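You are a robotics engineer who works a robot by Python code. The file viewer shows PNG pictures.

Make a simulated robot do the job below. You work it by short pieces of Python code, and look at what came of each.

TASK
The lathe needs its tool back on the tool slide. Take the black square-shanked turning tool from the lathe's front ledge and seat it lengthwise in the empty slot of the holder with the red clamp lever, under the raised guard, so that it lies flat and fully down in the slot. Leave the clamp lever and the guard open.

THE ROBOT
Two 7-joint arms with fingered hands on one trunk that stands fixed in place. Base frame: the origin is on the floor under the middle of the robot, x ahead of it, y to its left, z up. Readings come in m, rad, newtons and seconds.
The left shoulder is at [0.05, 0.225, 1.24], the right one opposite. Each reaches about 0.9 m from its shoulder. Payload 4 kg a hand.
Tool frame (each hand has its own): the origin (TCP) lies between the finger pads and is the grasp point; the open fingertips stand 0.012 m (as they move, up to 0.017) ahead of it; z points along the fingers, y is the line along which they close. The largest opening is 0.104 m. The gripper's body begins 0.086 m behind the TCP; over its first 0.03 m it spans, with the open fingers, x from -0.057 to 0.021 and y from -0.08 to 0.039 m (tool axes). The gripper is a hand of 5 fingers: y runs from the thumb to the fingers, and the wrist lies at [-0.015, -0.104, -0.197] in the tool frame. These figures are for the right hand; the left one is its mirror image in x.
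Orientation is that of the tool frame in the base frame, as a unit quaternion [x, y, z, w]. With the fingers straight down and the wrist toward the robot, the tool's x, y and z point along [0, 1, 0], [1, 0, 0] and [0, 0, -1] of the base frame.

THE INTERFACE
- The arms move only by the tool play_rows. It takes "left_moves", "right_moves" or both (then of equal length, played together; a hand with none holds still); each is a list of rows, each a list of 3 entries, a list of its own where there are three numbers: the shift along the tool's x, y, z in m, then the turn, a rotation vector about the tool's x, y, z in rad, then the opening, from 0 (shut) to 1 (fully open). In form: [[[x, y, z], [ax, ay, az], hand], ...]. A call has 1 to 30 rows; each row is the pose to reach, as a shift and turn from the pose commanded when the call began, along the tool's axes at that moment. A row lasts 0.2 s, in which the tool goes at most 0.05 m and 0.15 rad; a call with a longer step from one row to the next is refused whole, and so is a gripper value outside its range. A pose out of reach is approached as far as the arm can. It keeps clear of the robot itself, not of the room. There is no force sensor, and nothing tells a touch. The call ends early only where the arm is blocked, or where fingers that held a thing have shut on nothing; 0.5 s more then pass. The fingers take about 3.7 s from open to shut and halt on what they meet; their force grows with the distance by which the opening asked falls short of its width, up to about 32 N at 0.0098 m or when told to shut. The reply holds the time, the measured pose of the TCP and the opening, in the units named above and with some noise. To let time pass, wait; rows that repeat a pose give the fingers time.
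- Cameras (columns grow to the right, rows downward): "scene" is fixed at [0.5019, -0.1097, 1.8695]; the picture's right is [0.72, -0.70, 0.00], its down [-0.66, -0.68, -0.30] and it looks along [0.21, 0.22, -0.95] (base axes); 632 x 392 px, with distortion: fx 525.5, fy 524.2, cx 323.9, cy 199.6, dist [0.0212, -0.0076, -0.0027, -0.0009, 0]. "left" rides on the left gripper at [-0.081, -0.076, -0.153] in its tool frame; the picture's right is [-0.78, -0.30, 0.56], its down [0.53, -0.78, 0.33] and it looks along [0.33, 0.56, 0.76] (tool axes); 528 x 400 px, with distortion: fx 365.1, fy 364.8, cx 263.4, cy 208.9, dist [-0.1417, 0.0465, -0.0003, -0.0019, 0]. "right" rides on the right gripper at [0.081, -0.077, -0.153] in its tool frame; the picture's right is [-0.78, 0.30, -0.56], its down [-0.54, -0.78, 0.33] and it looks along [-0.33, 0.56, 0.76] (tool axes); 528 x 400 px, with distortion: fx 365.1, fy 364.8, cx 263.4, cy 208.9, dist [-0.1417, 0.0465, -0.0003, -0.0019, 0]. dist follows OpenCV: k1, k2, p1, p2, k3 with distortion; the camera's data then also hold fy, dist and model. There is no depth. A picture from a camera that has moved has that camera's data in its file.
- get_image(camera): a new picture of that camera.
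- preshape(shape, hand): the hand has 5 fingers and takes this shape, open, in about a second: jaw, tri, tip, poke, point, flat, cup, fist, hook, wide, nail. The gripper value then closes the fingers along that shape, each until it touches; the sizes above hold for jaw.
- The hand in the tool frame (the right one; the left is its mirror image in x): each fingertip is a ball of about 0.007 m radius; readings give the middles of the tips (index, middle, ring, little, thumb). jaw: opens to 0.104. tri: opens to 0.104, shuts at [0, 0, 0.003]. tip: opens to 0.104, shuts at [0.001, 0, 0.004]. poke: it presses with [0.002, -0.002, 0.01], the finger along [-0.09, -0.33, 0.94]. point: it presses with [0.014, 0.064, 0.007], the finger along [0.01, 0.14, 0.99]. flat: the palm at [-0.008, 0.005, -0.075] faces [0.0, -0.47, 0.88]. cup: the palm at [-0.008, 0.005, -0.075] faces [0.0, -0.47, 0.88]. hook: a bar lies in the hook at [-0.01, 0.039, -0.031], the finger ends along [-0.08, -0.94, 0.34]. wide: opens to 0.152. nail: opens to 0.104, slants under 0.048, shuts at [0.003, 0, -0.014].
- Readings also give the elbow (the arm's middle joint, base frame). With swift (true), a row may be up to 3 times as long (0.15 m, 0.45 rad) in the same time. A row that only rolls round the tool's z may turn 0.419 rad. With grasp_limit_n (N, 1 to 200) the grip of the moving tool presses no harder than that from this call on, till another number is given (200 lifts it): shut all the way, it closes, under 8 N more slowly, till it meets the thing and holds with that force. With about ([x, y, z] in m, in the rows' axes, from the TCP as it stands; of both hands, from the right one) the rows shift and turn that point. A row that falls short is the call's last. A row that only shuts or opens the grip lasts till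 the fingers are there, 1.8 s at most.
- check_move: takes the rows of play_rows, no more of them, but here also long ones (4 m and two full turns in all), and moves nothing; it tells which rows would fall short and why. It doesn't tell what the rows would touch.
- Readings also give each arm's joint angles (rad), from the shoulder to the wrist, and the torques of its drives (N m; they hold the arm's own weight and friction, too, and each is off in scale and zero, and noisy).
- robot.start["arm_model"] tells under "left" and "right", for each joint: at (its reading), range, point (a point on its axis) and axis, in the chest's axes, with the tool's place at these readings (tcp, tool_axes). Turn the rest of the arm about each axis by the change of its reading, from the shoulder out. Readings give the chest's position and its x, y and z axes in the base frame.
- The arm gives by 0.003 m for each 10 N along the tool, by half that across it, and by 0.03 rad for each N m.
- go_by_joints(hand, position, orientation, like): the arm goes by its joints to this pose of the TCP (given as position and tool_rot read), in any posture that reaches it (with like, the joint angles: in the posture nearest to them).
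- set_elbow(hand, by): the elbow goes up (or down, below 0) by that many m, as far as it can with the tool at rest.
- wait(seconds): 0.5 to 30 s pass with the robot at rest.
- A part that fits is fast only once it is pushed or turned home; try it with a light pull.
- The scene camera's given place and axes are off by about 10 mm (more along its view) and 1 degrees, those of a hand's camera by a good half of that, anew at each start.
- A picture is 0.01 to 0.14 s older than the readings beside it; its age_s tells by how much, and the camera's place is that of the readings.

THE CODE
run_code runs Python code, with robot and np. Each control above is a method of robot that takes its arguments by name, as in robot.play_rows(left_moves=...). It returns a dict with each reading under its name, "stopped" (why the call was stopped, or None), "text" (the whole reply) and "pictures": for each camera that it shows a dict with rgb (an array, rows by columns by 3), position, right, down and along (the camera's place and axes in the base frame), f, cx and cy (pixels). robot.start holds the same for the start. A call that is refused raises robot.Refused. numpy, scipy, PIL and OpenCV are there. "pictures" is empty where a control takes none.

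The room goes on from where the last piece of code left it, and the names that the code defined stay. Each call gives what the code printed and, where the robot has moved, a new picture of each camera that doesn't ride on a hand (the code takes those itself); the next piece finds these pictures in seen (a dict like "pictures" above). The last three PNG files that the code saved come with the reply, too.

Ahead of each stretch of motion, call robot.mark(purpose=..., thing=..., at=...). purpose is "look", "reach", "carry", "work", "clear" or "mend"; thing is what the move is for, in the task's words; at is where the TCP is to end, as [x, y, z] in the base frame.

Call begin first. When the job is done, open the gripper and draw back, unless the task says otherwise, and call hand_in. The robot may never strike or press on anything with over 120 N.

Request:
begin()

```text
The code runs in /workdir/runs/start0.
time: 0.0
left_position: [0.4211, 0.1902, 1.2445]
left_tool_rot: [0.681, 0.733, 0.0, 0.0]
left_opening: 0.1037
left_shape: jaw
left_fingertips: [[-0.0068, 0.0569, 0.0027], [0.0102, 0.0593, 0.0035], [0.0283, 0.0599, -0.0005], [0.043, 0.0567, -0.0185], [-0.0004, -0.0593, 0.0021]]
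left_joint angles: [1.751, 0.902, -1.03, 2.234, 1.429, -1.913, 1.29]
left_joint torques: [12.98, -1.28, 5.9, -2.82, -0.54, 0.17, 0.09]
left_elbow: [0.2742, 0.4901, 1.2915]
right_position: [0.6151, -0.1769, 1.2527]
right_tool_rot: [0.681, 0.732, 0.0, 0.0]
right_opening: 0.1037
right_shape: jaw
right_fingertips: [[0.0061, 0.0585, 0.0029], [-0.0107, 0.0595, 0.0038], [-0.0269, 0.059, 0.0006], [-0.0431, 0.0563, -0.019], [0.0004, -0.059, 0.0022]]
right_joint angles: [1.443, 0.49, -0.702, 1.573, 0.897, -1.888, 0.604]
right_joint torques: [19.05, 0.35, 5.32, 1.0, -0.22, 0.79, -0.09]
right_elbow: [0.3648, -0.3766, 1.2157]
chest position: [-0.0001, -0.0007, 1.2406]
chest axes: [[1.0, 0.0, 0.0], [0.0, 1.0, 0.0], [0.0, 0.0, 1.0]]
at 0 s; pictures: scene
```

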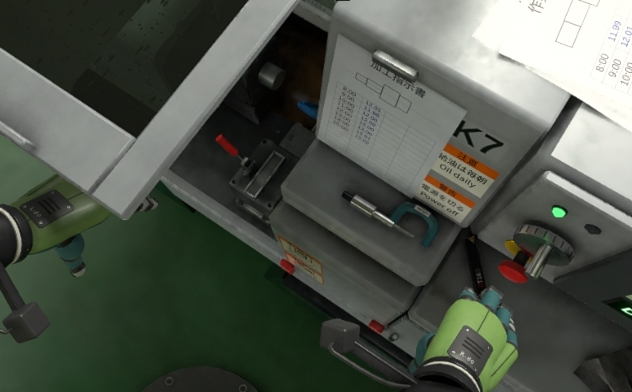

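```python
import cv2, json
from PIL import Image
print({k:(v if k not in('pictures','text') else None) for k,v in robot.start.items()})
def save(p,name,scale=2,crop=None,gamma=1.0):
    im=p['rgb'] if isinstance(p,dict) else p
    im=np.asarray(im).astype(np.uint8)
    if crop: im=im[crop[1]:crop[3],crop[0]:crop[2]]
    im=(255*(im/255.)**gamma).astype(np.uint8)
    im=cv2.resize(im,None,fx=scale,fy=scale,interpolation=cv2.INTER_CUBIC)
    Image.fromarray(im).save(name)
P0={}
for c in ['scene','left','right']:
    r=robot.get_image(camera=c)
    P0[c]=r['pictures'][c]
    print({k:v for k,v in P0[c].items() if k!='rgb'})
    save(P0[c],c+'0.png',2,gamma=0.7)
```

```text
{'stopped': None, 'text': None, 'time': 0.0, 'left_position': [0.4211, 0.1902, 1.2445], 'left_tool_rot': [0.681, 0.733, 0.0, 0.0], 'left_opening': 0.1037, 'left_shape': 'jaw', 'left_fingertips': [[-0.0068, 0.0569, 0.0027], [0.0102, 0.0593, 0.0035], [0.0283, 0.0599, -0.0005], [0.043, 0.0567, -0.0185], [-0.0004, -0.0593, 0.0021]], 'left_joint angles': [1.751, 0.902, -1.03, 2.234, 1.429, -1.913, 1.29], 'left_joint torques': [12.98, -1.28, 5.9, -2.82, -0.54, 0.17, 0.09], 'left_elbow': [0.2742, 0.4901, 1.2915], 'right_position': [0.6151, -0.1769, 1.2527], 'right_tool_rot': [0.681, 0.732, 0.0, 0.0], 'right_opening': 0.1037, 'right_shape': 'jaw', 'right_fingertips': [[0.0061, 0.0585, 0.0029], [-0.0107, 0.0595, 0.0038], [-0.0269, 0.059, 0.0006], [-0.0431, 0.0563, -0.019], [0.0004, -0.059, 0.0022]], 'right_joint angles': [1.443, 0.49, -0.702, 1.573, 0.897, -1.888, 0.604], 'right_joint torques': [19.05, 0.35, 5.32, 1.0, -0.22, 0.79, -0.09], 'right_elbow': [0.3648, -0.3766, 1.2157], 'chest position': [-0.0001, -0.0007, 1.2406], 'chest axes': [[1.0, 0.0, 0.0], [0.0, 1.0, 0.0], [0.0, 0.0, 1.0]], 'pictures': None, 'arm_model':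 {'left': {'at': [1.75109, 0.90216, -1.02992, 2.23402, 1.4289, -1.91358, 1.2898], 'range': [[-1.15192, 2.96706], [-0.40143, 2.56563], [-2.56563, 2.56563], [0.03491, 2.51327], [-2.86234, 2.86234], [-2.00713, 2.00713], [-3.00197, 3.00197]], 'point': [[0.05, 0.155, 0.0], [0.05, 0.225, 0.0], [0.114, 0.3074, 0.0117], [0.2749, 0.489, 0.0514], [0.2992, 0.3996, 0.1059], [0.3156, 0.1972, 0.2014], [0.3486, 0.1996, 0.1575]], 'axis': [[0.0, -1.0, 0.0], [-0.1793, 0.0, 0.9838], [-0.6099, -0.7847, -0.1111], [0.5511, -0.3192, -0.771], [-0.0732, 0.9019, -0.4257], [-0.7449, -0.3333, -0.578], [-0.6, -0.0443, 0.7988]], 'slides': [False, False, False, False, False, False, False], 'tcp': [0.4209, 0.1899, 0.0041], 'tool_axes': [[-0.0738, 0.9973, -0.0002], [0.9973, 0.0738, -0.0003], [-0.0003, -0.0002, -1.0]]}, 'right': {'at': [1.44391, 0.48956, -0.70092, 1.57219, 0.89675, -1.88775, 0.60319], 'range': [[-1.15192, 2.96706], [-0.40143, 2.56563], [-2.56563, 2.56563], [0.03491, 2.51327], [-2.86234, 2.86234], [-2.00713, 2.00713], [-3.00197, 3.00197]], 'point': [[0.05, -0.155, 0.0], [0.05, -0.225, 0.0], [0.1419, -0.2744, -0.0117], [0.3644, -0.3782, -0.0247], [0.4237, -0.3274, 0.0491], [0.5127, -0.1995, 0.2107], [0.5457, -0.1971, 0.1667]], 'axis': [[0.0, -1.0, 0.0], [-0.1265, 0.0, -0.992], [0.8754, -0.4702, -0.1116], [-0.2749, -0.6745, 0.6852], [0.3963, 0.5699, 0.7199], [0.5128, -0.7877, 0.3413], [0.6001, 0.0447, -0.7987]], 'slides': [False, False, False, False, False, False, False], 'tcp': [0.6157, -0.1768, 0.0134], 'tool_axes': [[-0.0741, 0.9973, 0.0001], [0.9973, 0.0741, -0.0001], [-0.0001, 0.0001, -1.0]]}}}
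{'position': array([ 0.5019, -0.1097,  1.8695]), 'right': array([ 0.7182, -0.6958,  0.    ]), 'down': array([-0.6632, -0.6845, -0.3027]), 'along': array([ 0.2106,  0.2174, -0.9531]), 'f': 525.5, 'cx': 323.9, 'cy': 199.6, 'fy': 524.2, 'dist': array([ 0.0212, -0.0076, -0.0027, -0.0009,  0.    ]), 'model': 'radial', 'age_s': 0.076}
{'position': array([0.3504, 0.1041, 1.3984]), 'right': array([-0.2371, -0.7968, -0.5559]), 'down': array([-0.8149,  0.4746, -0.3326]), 'along': array([ 0.5288,  0.3741, -0.7618]), 'f': 365.1, 'cx': 263.4, 'cy': 208.9, 'fy': 364.8, 'dist': array([-0.1417,  0.0465, -0.0003, -0.0019,  0.    ]), 'model': 'radial', 'age_s': 0.019}
{'position': array([ 0.5311, -0.1006,  1.4067]), 'right': array([ 0.3545, -0.7515,  0.5564]), 'down': array([-0.7351, -0.5916, -0.331 ]), 'along': array([ 0.578 , -0.2917, -0.7622]), 'f': 365.1, 'cx': 263.4, 'cy': 208.9, 'fy': 364.8, 'dist': array([-0.1417,  0.0465, -0.0003, -0.0019,  0.    ]), 'model': 'radial', 'age_s': 0.027}
at 0 s; pictures: scene0.png, left0.png, right0.png
```

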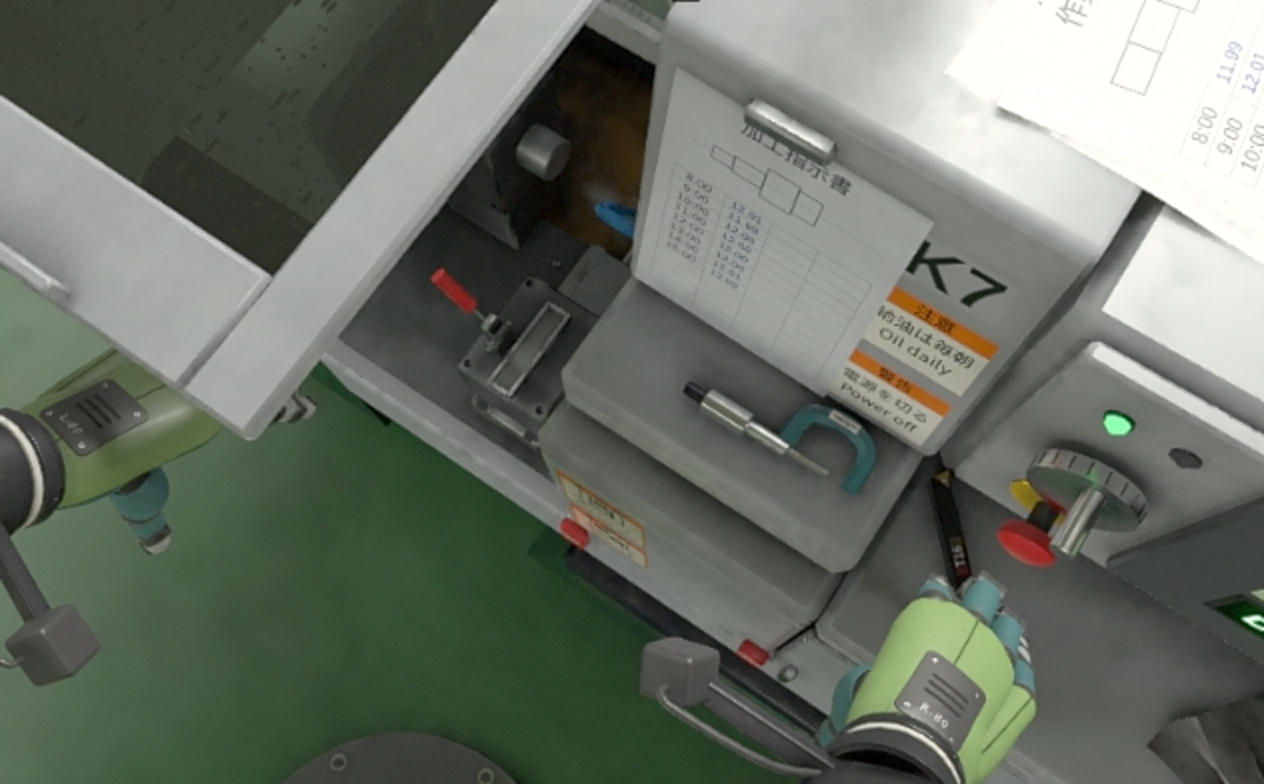

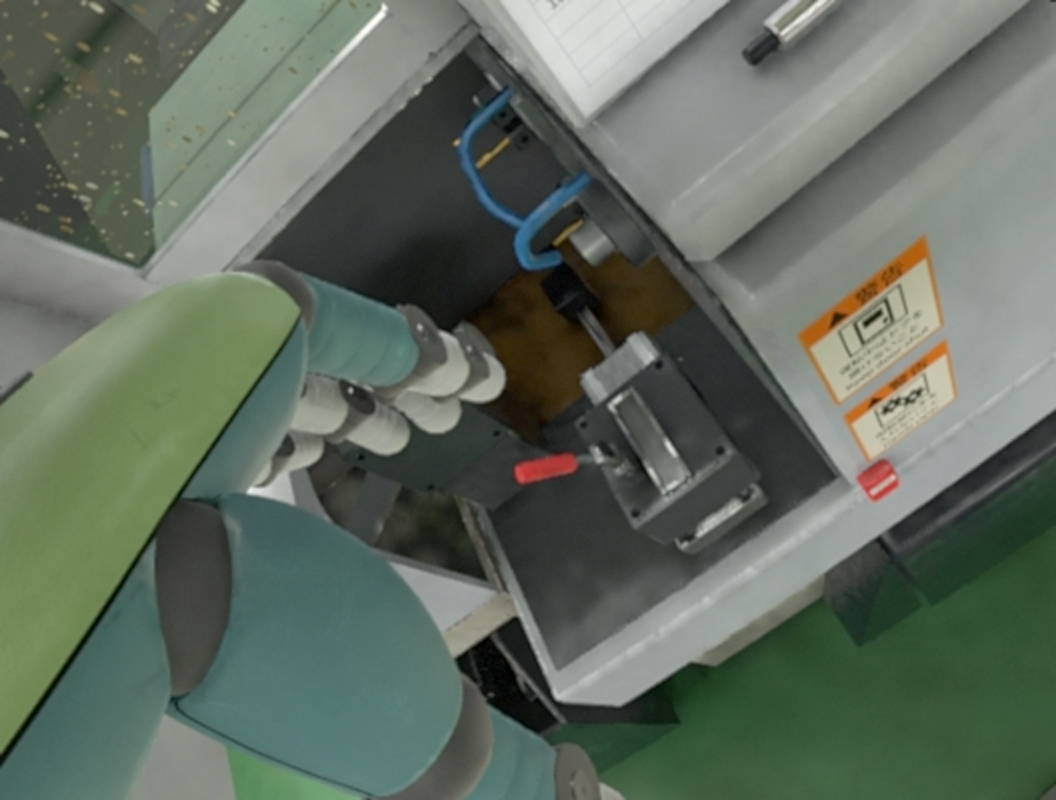

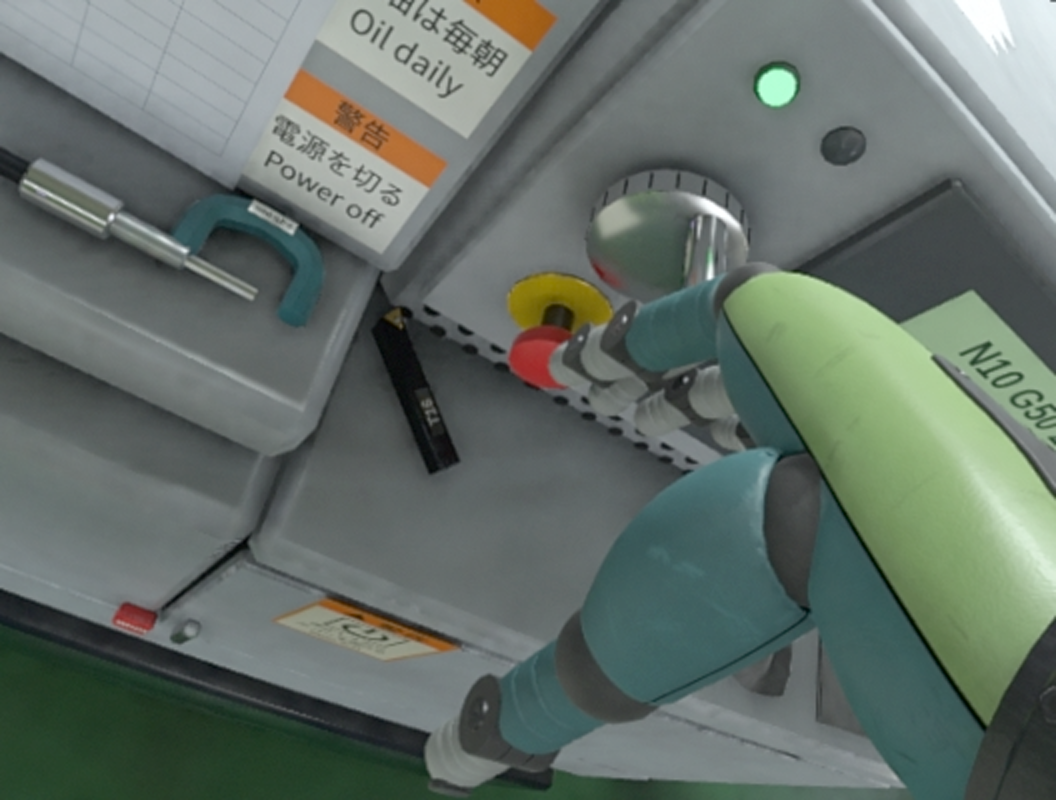

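```python
def zoom(p,name,crop,scale=8,gamma=0.6,step=10):
    im=np.asarray(p['rgb'] if isinstance(p,dict) else p).astype(np.float32)
    x0,y0,x1,y1=crop
    im=im[y0:y1,x0:x1]
    im=(255*(im/255.)**gamma).clip(0,255).astype(np.uint8)
    im=cv2.resize(im,None,fx=scale,fy=scale,interpolation=cv2.INTER_CUBIC)
    for x in range((x0//step+1)*step,x1,step):
        X=int((x-x0+0.5)*scale); cv2.line(im,(X,0),(X,8),(255,255,0),1); cv2.putText(im,str(x),(X-12,20),cv2.FONT_HERSHEY_SIMPLEX,0.38,(255,255,0),1)
    for y in range((y0//step+1)*step,y1,step):
        Y=int((y-y0+0.5)*scale); cv2.line(im,(0,Y),(8,Y),(255,255,0),1); cv2.putText(im,str(y),(10,Y+4),cv2.FONT_HERSHEY_SIMPLEX,0.38,(255,255,0),1)
    for x in range((x0//step+1)*step,x1,step):
        for y in range((y0//step+1)*step,y1,step):
            cv2.circle(im,(int((x-x0+0.5)*scale),int((y-y0+0.5)*scale)),1,(0,255,255),-1)
    Image.fromarray(im).save(name)
def avg(c,n=8):
    ps=[robot.get_image(camera=c)['pictures'][c] for i in range(n)]
    p=dict(ps[-1]); p['rgb']=np.mean([np.asarray(q['rgb'],float) for q in ps],0)
    for k in ['position','right','down','along']: p[k]=np.mean([q[k] for q in ps],0)
    return p
A0={c:avg(c) for c in ['scene','left','right']}
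zoom(A0['scene'],'a.png',(205,115,325,230),8)
zoom(A0['left'],'b.png',(250,155,395,285),8)
zoom(A0['right'],'c.png',(160,130,280,250),8)
```

```text
at 0 s; pictures: a.png, b.png, c.png
```

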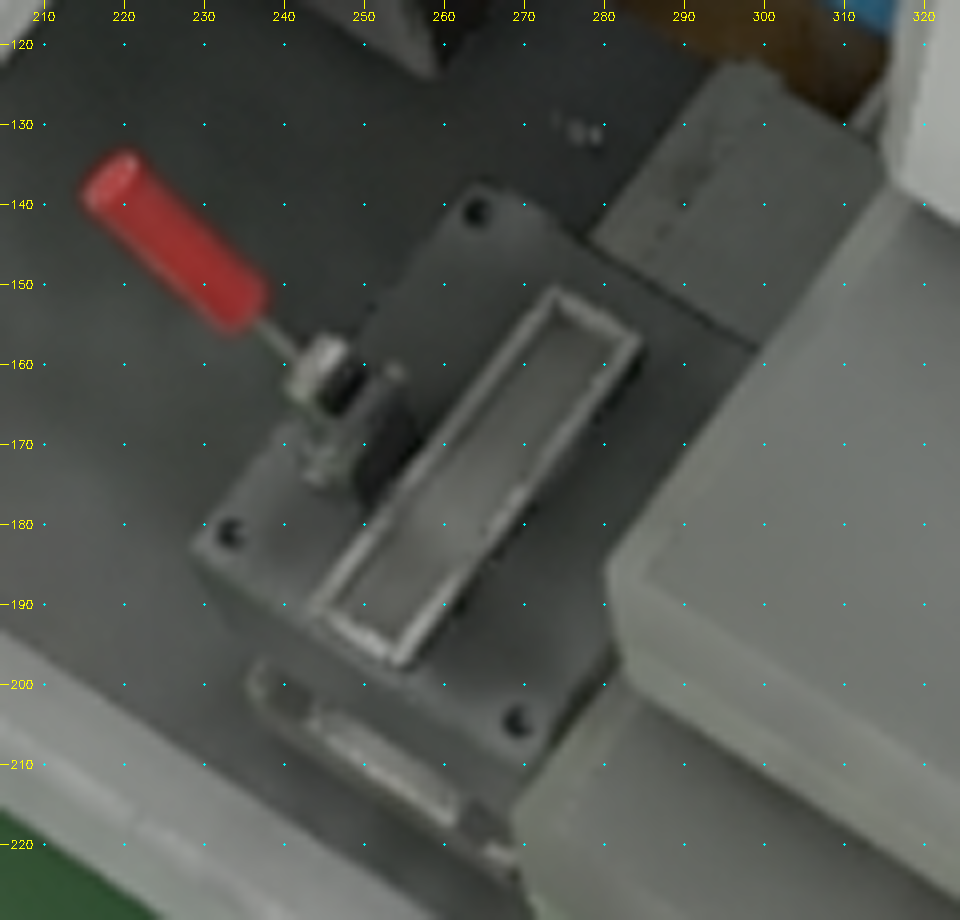

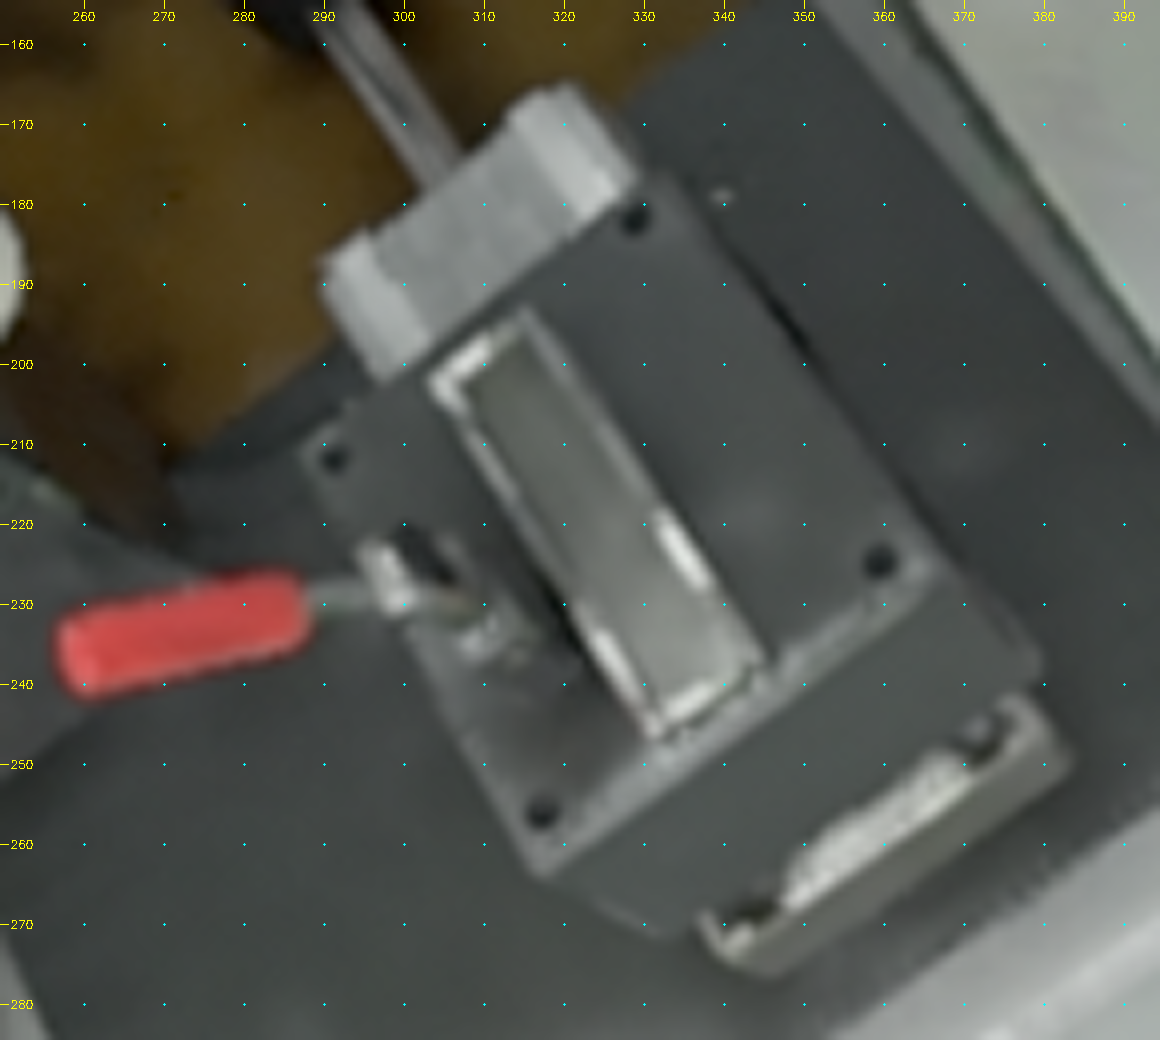

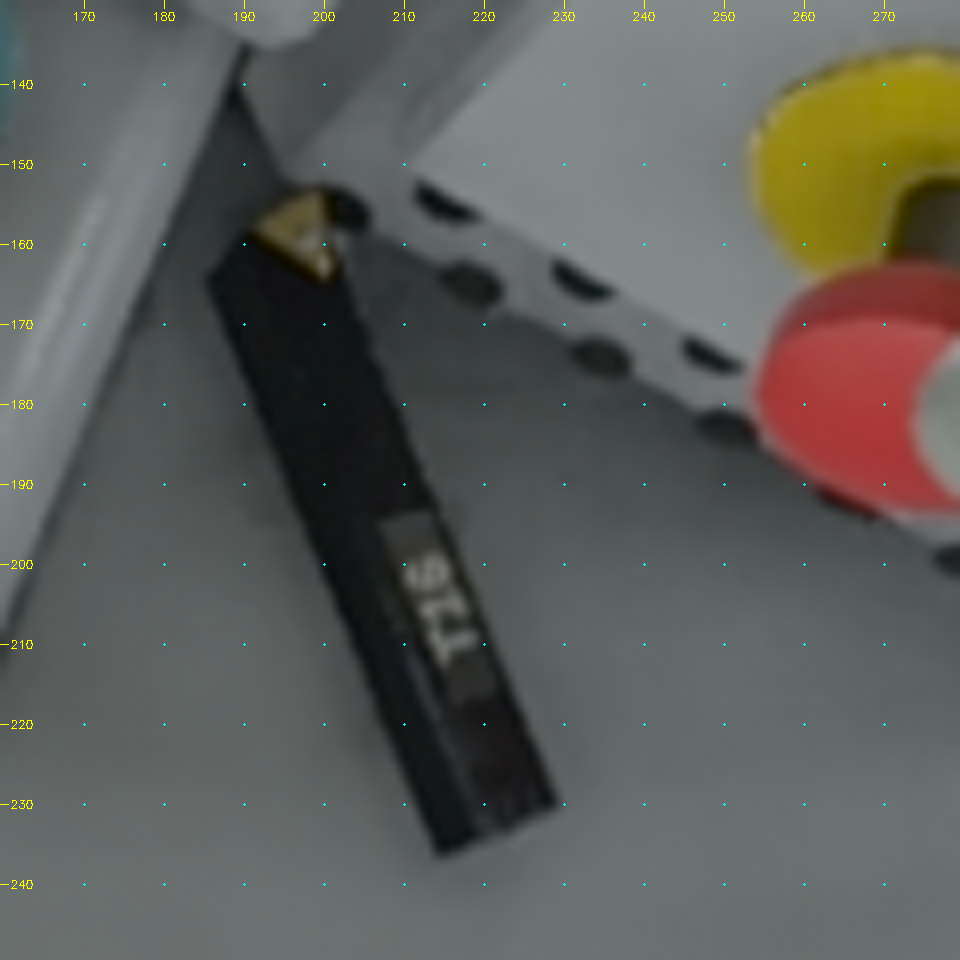

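```python
zoom(A0['scene'],'a.png',(435,195,585,315),8)
zoom(A0['scene'],'b.png',(260,110,500,350),4,step=20)
zoom(A0['right'],'c.png',(0,0,440,340),3,step=20)
```

```text
at 0 s; pictures: a.png, b.png, c.png
```

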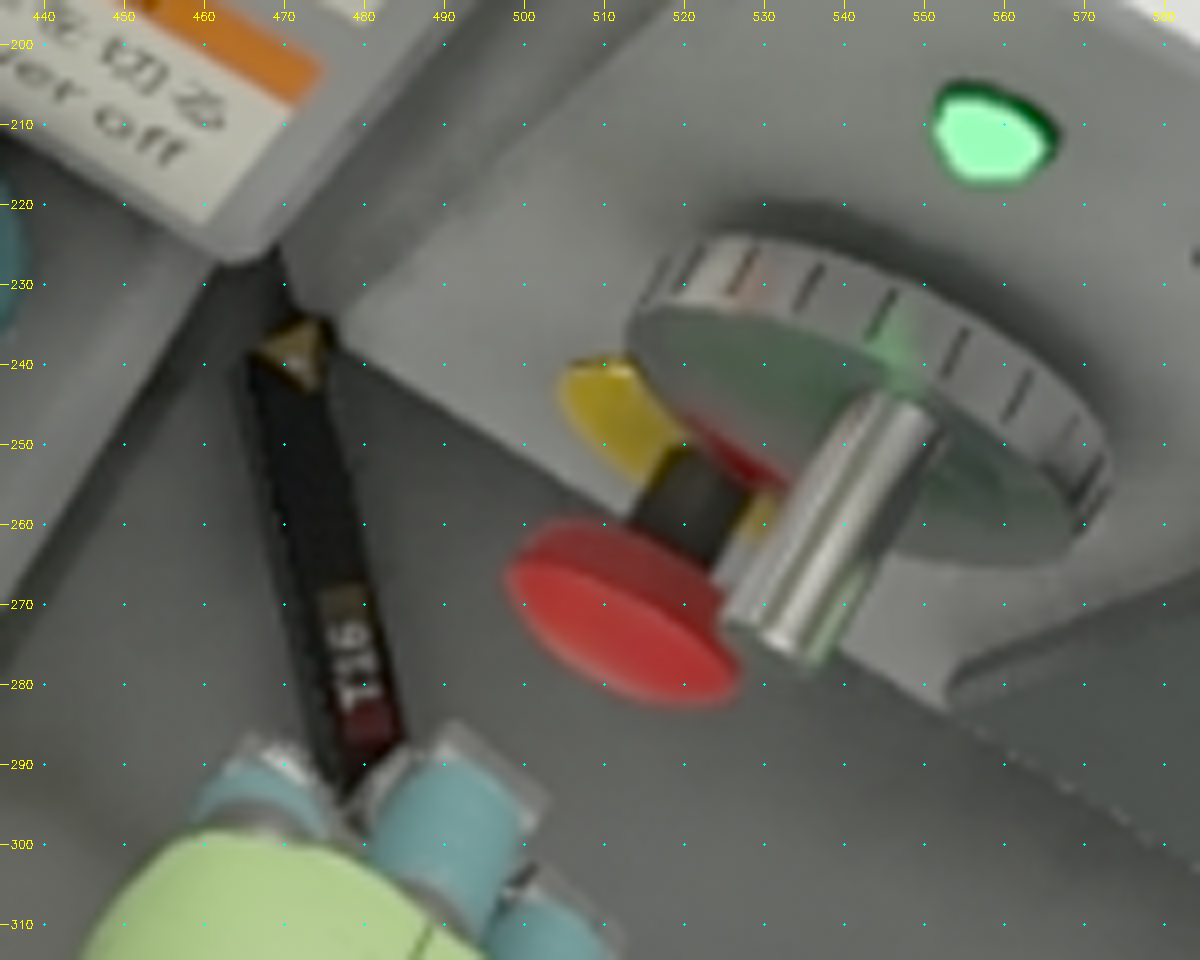

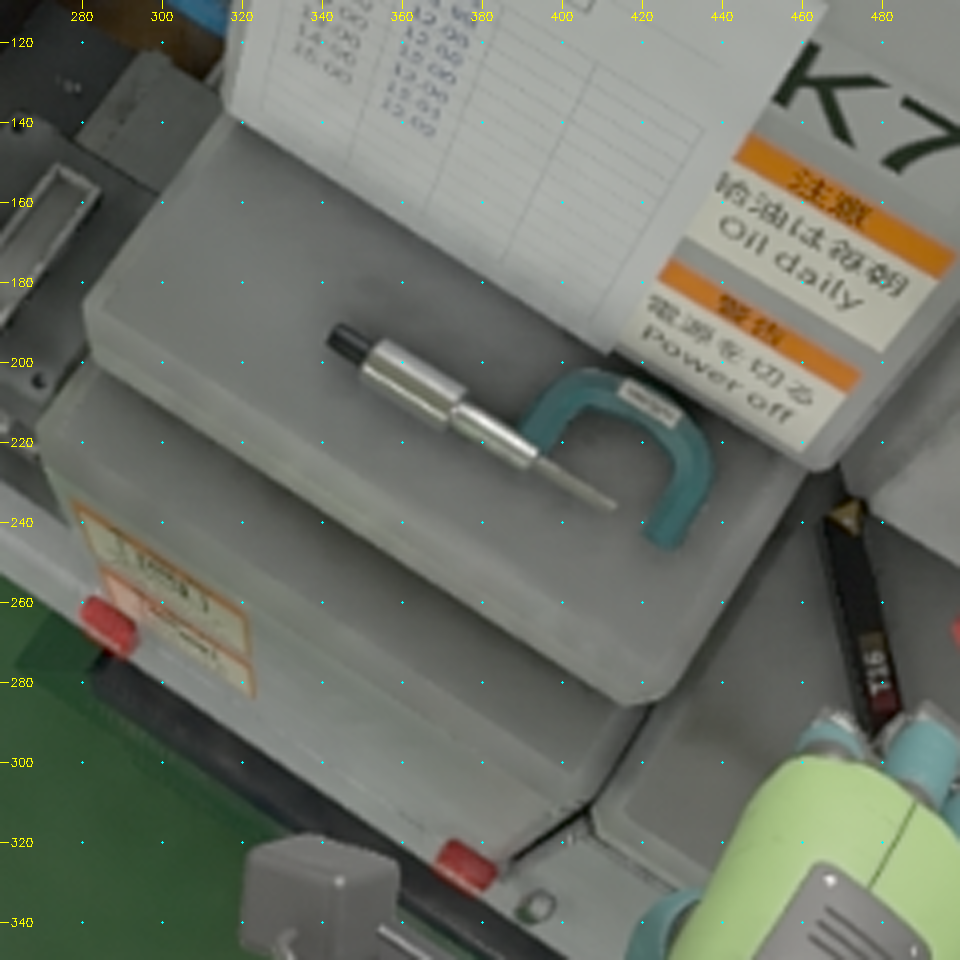

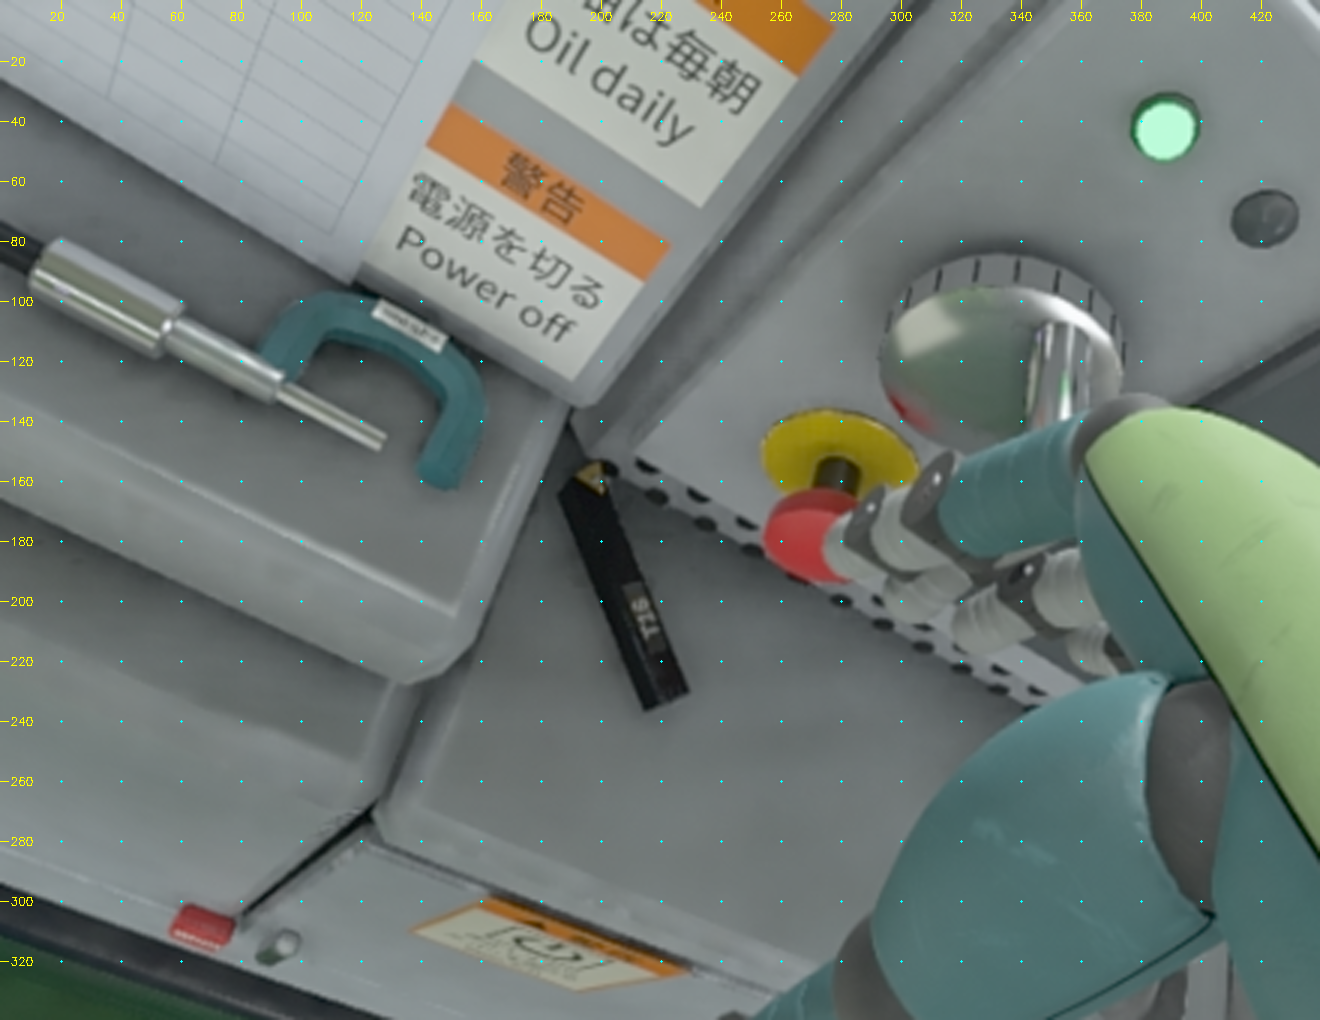

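```python
from scipy.spatial.transform import Rotation as Rot
np.set_printoptions(precision=4,suppress=True,linewidth=160)
def K(p): return np.array([[p['f'],0,p['cx']],[0,p['fy'],p['cy']],[0,0,1.]])
def Rc(p):
    M=np.array([p['right'],p['down'],p['along']]).T
    u,s,vt=np.linalg.svd(M); return u@vt
def ray(p,uv):
    n=cv2.undistortPoints(np.array([[uv]],float),K(p),np.array(p['dist'],float))[0,0]
    d=Rc(p)@np.array([n[0],n[1],1]); return np.array(p['position'],float),d/np.linalg.norm(d)
def proj(p,X):
    X=np.atleast_2d(np.array(X,float)); Xc=(X-p['position'])@Rc(p)
    return cv2.projectPoints(Xc,np.zeros(3),np.zeros(3),K(p),np.array(p['dist'],float))[0][:,0]
def tri(*obs):
    A=np.zeros((3,3));b=np.zeros(3)
    for p,uv in obs:
        o,d=ray(p,uv);M=np.eye(3)-np.outer(d,d);A+=M;b+=M@o
    X=np.linalg.solve(A,b)
    return X,np.array([np.linalg.norm(np.cross(X-ray(p,uv)[0],ray(p,uv)[1])) for p,uv in obs])
def onz(p,uv,z):
    o,d=ray(p,uv); return o+d*(z-o[2])/d[2]
S,L,R=A0['scene'],A0['left'],A0['right']
SL={'hole far-left':((264,141),(291.2,211.8)),'hole near-left':((233.2,181.2),(317.2,256.2)),'hole near-right':((269,204.6),(359.4,224.8)),
'rim far-left':((273.6,150.3),(303,201.5)),'rim far-right':((284.8,156.8),(315.3,192.8)),'rim near-left':((243,190.6),(331.5,247.3)),'rim near-right':((254.8,198),(345.5,237.5)),
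'lever end':((218.3,136.7),(258.5,236.7)),'lever base':((235.5,153.5),(287.5,230.5)),'red stop':((286.5,265.5),(439,240)),'mic end':((343,193.3),(374.5,27))}
for k,(a,b) in SL.items(): print(k,*tri((S,a),(L,b)))
SR={'insert':((471.8,238.5),(197.5,158.8)),'label 1':((478.8,277.5),(214.3,205.5)),'mic tip':((412.8,235.8),(127,147)),'mic anvil':((425.5,245),(146,160.5)),
'label corner':((459.7,222.5),(190,126.3)),'orange r':((475,203),(223.5,81)),'orange l':((428,173.5),(150.5,33.5)),'oil corner':((479.5,197),(233,68.5)),
'green':((558.3,212),(388,43)),'redstop2':((376,325.5),(67,308)),'estop':((512,273.5),(273,181)),'step corner':((419,285.5),(137,227.5)),'ledge corner':((406.5,312),(123.5,270))}
SR['oil corner']=((480,197.3),(233,68.5))
for k,(a,b) in SR.items(): print(k,*tri((S,a),(R,b)))
```

```text
hole far-left [0.7475 0.3477 0.7602] [0.0068 0.0068]
hole near-left [0.6342 0.3302 0.7438] [0.0078 0.0078]
hole near-right [0.6566 0.231  0.7359] [0.0045 0.0045]
rim far-left [0.7443 0.3088 0.777 ] [0.0067 0.0067]
rim far-right [0.7538 0.2814 0.7677] [0.0052 0.0052]
rim near-left [0.635  0.2949 0.7489] [0.0069 0.0069]
rim near-right [0.6434 0.2643 0.7415] [0.0056 0.0056]
lever end [0.6579 0.3706 0.8863] [0.0089 0.0089]
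lever base [0.6672 0.3363 0.8381] [0.0066 0.0066]
red stop [0.5976 0.118  0.6188] [0.0005 0.0005]
mic end [0.7015 0.0532 1.0932] [0.0009 0.0009]
insert [ 0.8146 -0.1347  1.03  ] [0.0002 0.0002]
label 1 [ 0.7747 -0.1848  1.0281] [0.0003 0.0003]
mic tip [ 0.7334 -0.0667  1.0815] [0.0007 0.0007]
mic anvil [ 0.7392 -0.0894  1.0734] [0.0012 0.0012]
label corner [ 0.7978 -0.1027  1.0904] [0.0008 0.0008]
orange r [ 0.8066 -0.0999  1.164 ] [0.0003 0.0003]
orange l [ 0.7917 -0.0237  1.1643] [0.0006 0.0006]
oil corner [ 0.8111 -0.0994  1.1795] [0.0003 0.0003]
green [ 0.8064 -0.1737  1.301 ] [0.0003 0.0003]
redstop2 [ 0.6832 -0.1337  0.3505] [0.0001 0.0001]
estop [ 0.7814 -0.2048  1.1255] [0.0006 0.0006]
step corner [ 0.7024 -0.1262  1.0039] [0.0016 0.0016]
ledge corner [ 0.6625 -0.1431  0.97  ] [0.0011 0.0011]
at 0 s; pictures: none, as the robot has not moved
```

```python
zoom(A0['scene'],'a.png',(0,0,360,392),3,step=20)
zoom(A0['left'],'b.png',(200,0,528,400),3,step=20)
zoom(A0['left'],'c.png',(0,0,330,400),3,step=20)
```

```text
at 0 s; pictures: a.png, b.png, c.png
```

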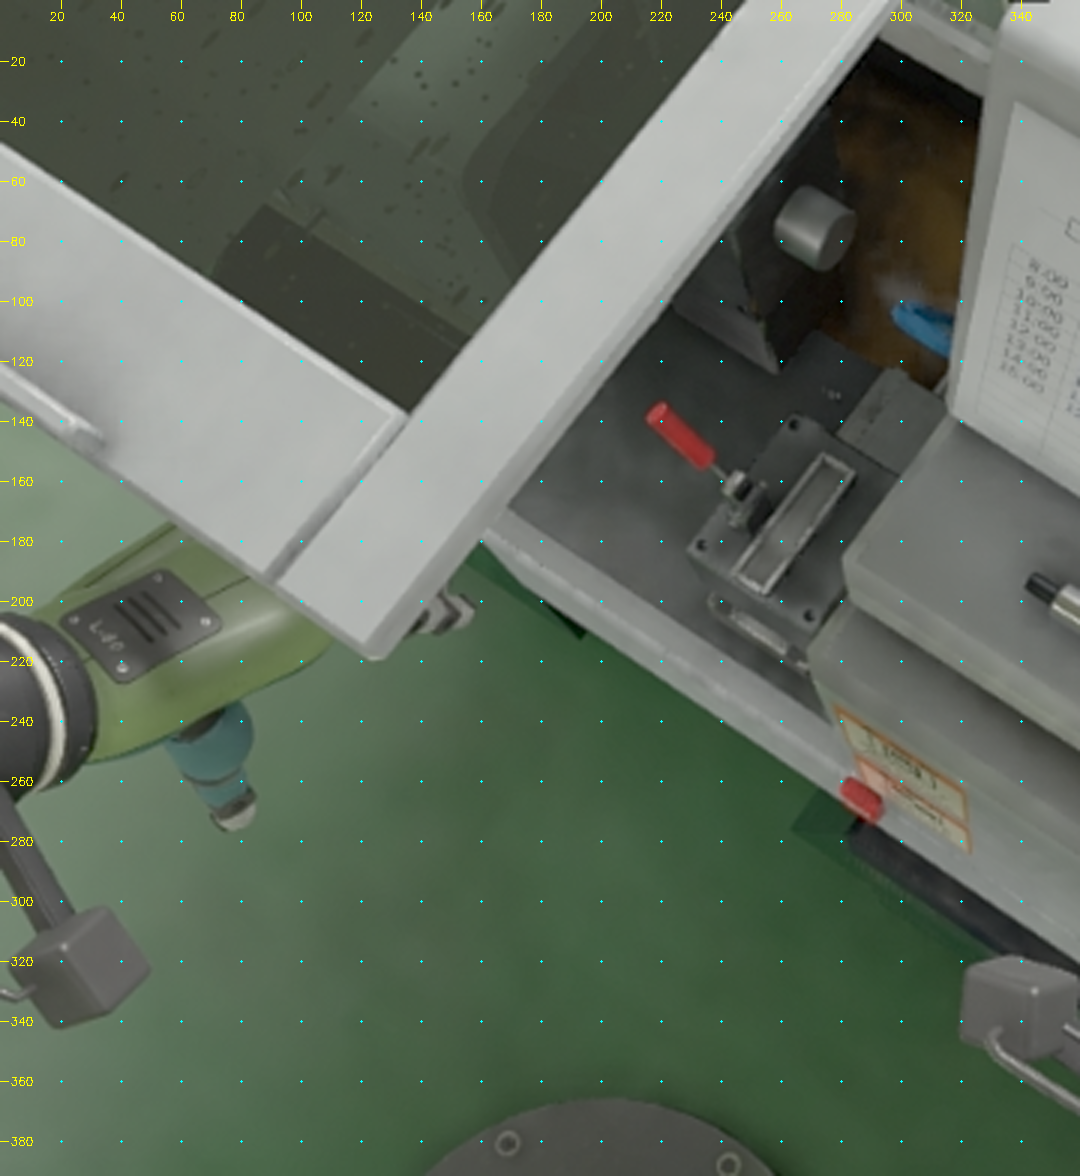

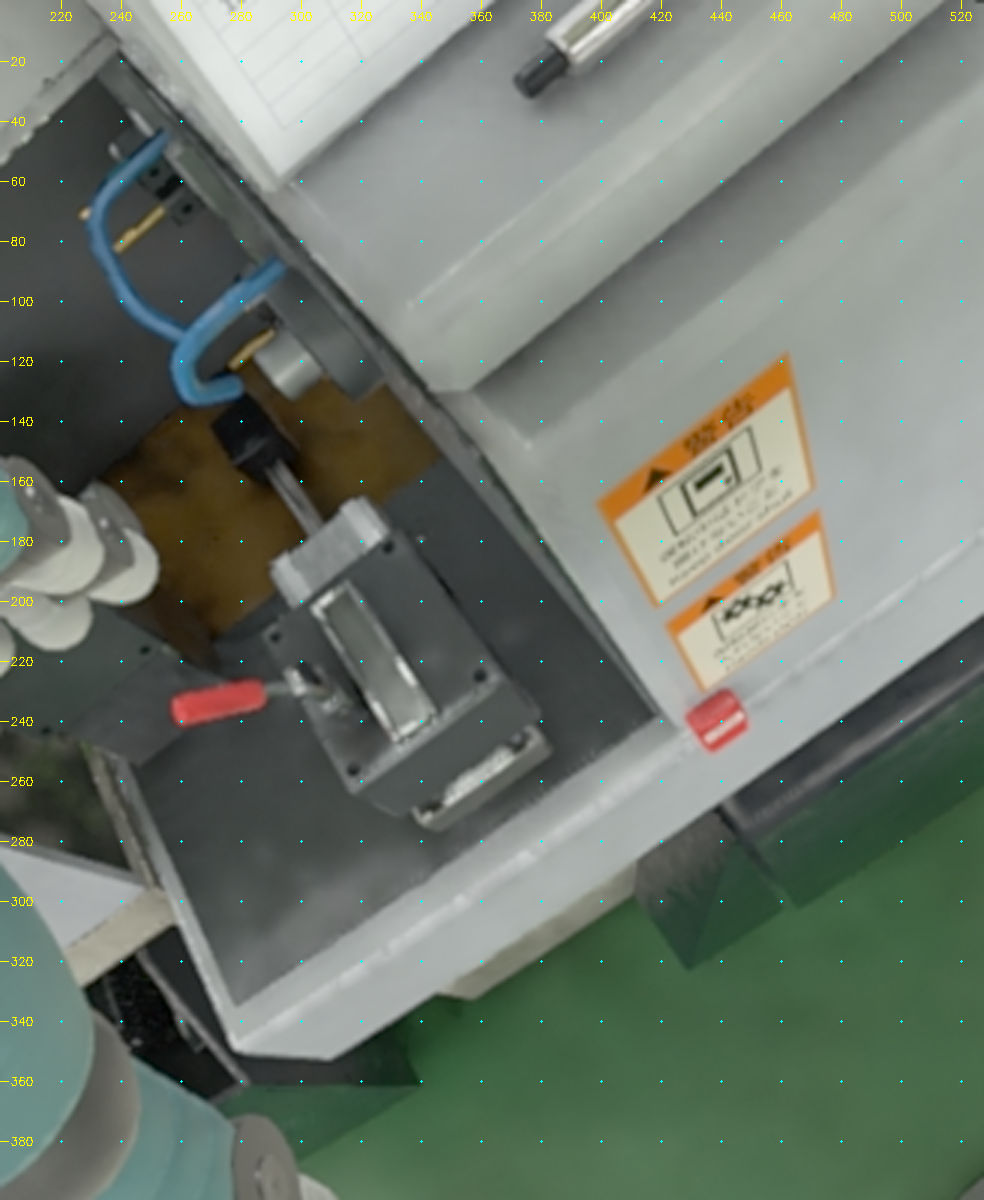

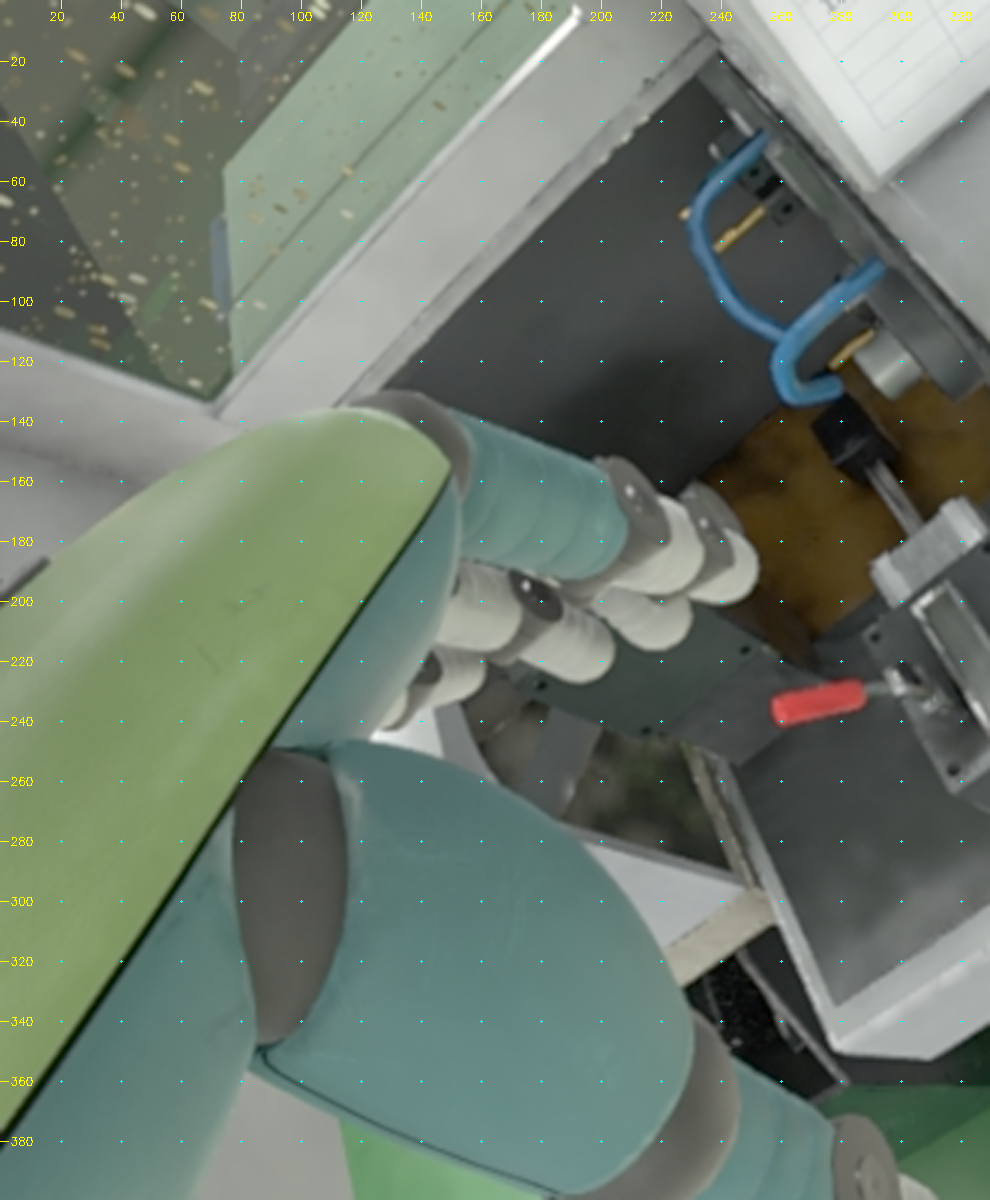

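```python
def state():
    r=robot.get_image(camera='scene'); return r
r=state(); print([k for k in r.keys()])
st=robot.start
def pose(r,h): return np.array(r[h+'_position'],float),Rot.from_quat(r[h+'_tool_rot']).as_matrix()
tipsR=np.array([[0.006,0.059,0.003],[-0.011,0.059,0.004],[-0.028,0.06,0],[-0.043,0.057,-0.019],[0,-0.06,0.002]])
tipsL=tipsR*[-1,1,1]
for h,t in (('left',tipsL),('right',tipsR)):
    p,Rm=pose(st,h); W=p+t@Rm.T
    print(h,'hand cam',proj(A0[h],W).round(1).tolist()); print(h,'scene',proj(S,W).round(1).tolist(),'cam',proj(S,A0[h]['position']))
def lines(p,minlen=25,up=3):
    im=np.asarray(p['rgb'],np.float32); im=(255*(im/255)**0.6)
    Kp=K(p).copy(); Kp[:2]*=up; Kp[0,2]+=20*up;Kp[1,2]+=20*up
    sz=((im.shape[1]+40)*up,(im.shape[0]+40)*up)
    mx,my=cv2.initUndistortRectifyMap(K(p),np.array(p['dist'],float),None,Kp,sz,cv2.CV_32FC1)
    u=cv2.remap(im,mx,my,cv2.INTER_CUBIC).clip(0,255).astype(np.uint8)
    g=cv2.cvtColor(u,cv2.COLOR_RGB2GRAY)
    ls=cv2.createLineSegmentDetector(cv2.LSD_REFINE_STD,0.5,0.6,1.0).detect(g)[0].reshape(-1,4)
    ls=ls[np.hypot(ls[:,0]-ls[:,2],ls[:,1]-ls[:,3])>minlen*up]
    keep=[]
    for l in ls:
        m=((l[:2]+l[2:])/2).astype(int); m=np.clip(m,0,np.array(sz)-1)
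        if 3<mx[m[1],m[0]]<im.shape[1]-4 and 3<my[m[1],m[0]]<im.shape[0]-4: keep.append(l)
    ls=np.array(keep)
    Ki=np.linalg.inv(Kp)
    a=np.c_[ls[:,:2],np.ones(len(ls))]@Ki.T;b=np.c_[ls[:,2:],np.ones(len(ls))]@Ki.T
    return a,b,ls,u
def lineres(a,b,dc,f):
    m=(a+b)/2; n=np.cross(m,dc); n/=np.linalg.norm(n[:,:2],axis=1)[:,None]
    return f*np.sum(n*a,1)
def Rz(t): return Rot.from_rotvec([0,0,t]).as_matrix()
LN={}
for c in A0:
    a,b,ls,u=lines(A0[c]); D=Rc(A0[c]).T@Rz(np.radians(11))
    res=np.array([lineres(a,b,D[:,i],1) for i in range(3)]).T/(np.linalg.norm(a-b,axis=1)[:,None]/2)
    cl=np.abs(res).argmin(1); ok=np.abs(res).min(1)<np.radians(3)
    LN[c]=(a[ok],b[ok],cl[ok])
    for l,k,o in zip(ls,cl,ok):
        cv2.line(u,tuple(l[:2].astype(int)),tuple(l[2:].astype(int)),[(255,0,0),(0,255,0),(0,0,255)][k] if o else (255,255,0),2)
    Image.fromarray(cv2.resize(u,None,fx=0.6,fy=0.6,interpolation=cv2.INTER_AREA)).save('l_'+c+'.png')
```

```text
['stopped', 'text', 'taken', 'pictures']
left hand cam [[245.3, 186.3], [225.5, 202.0], [201.1, 213.2], [163.0, 220.0], [306.2, 393.9]]
left scene [[145.5, 199.6], [136.5, 191.3], [126.8, 181.2], [111.1, 170.0], [67.6, 266.6]] cam [[ 29.8866 309.1712]]
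right hand cam [[284.4, 186.4], [304.0, 202.2], [328.0, 213.4], [365.8, 220.3], [223.5, 392.2]]
right scene [[463.3, 295.7], [474.7, 305.6], [488.1, 314.6], [502.6, 324.2], [403.0, 379.4]] cam [[340.9997 333.0979]]
at 0 s; pictures: l_scene.png, l_left.png, l_right.png
```

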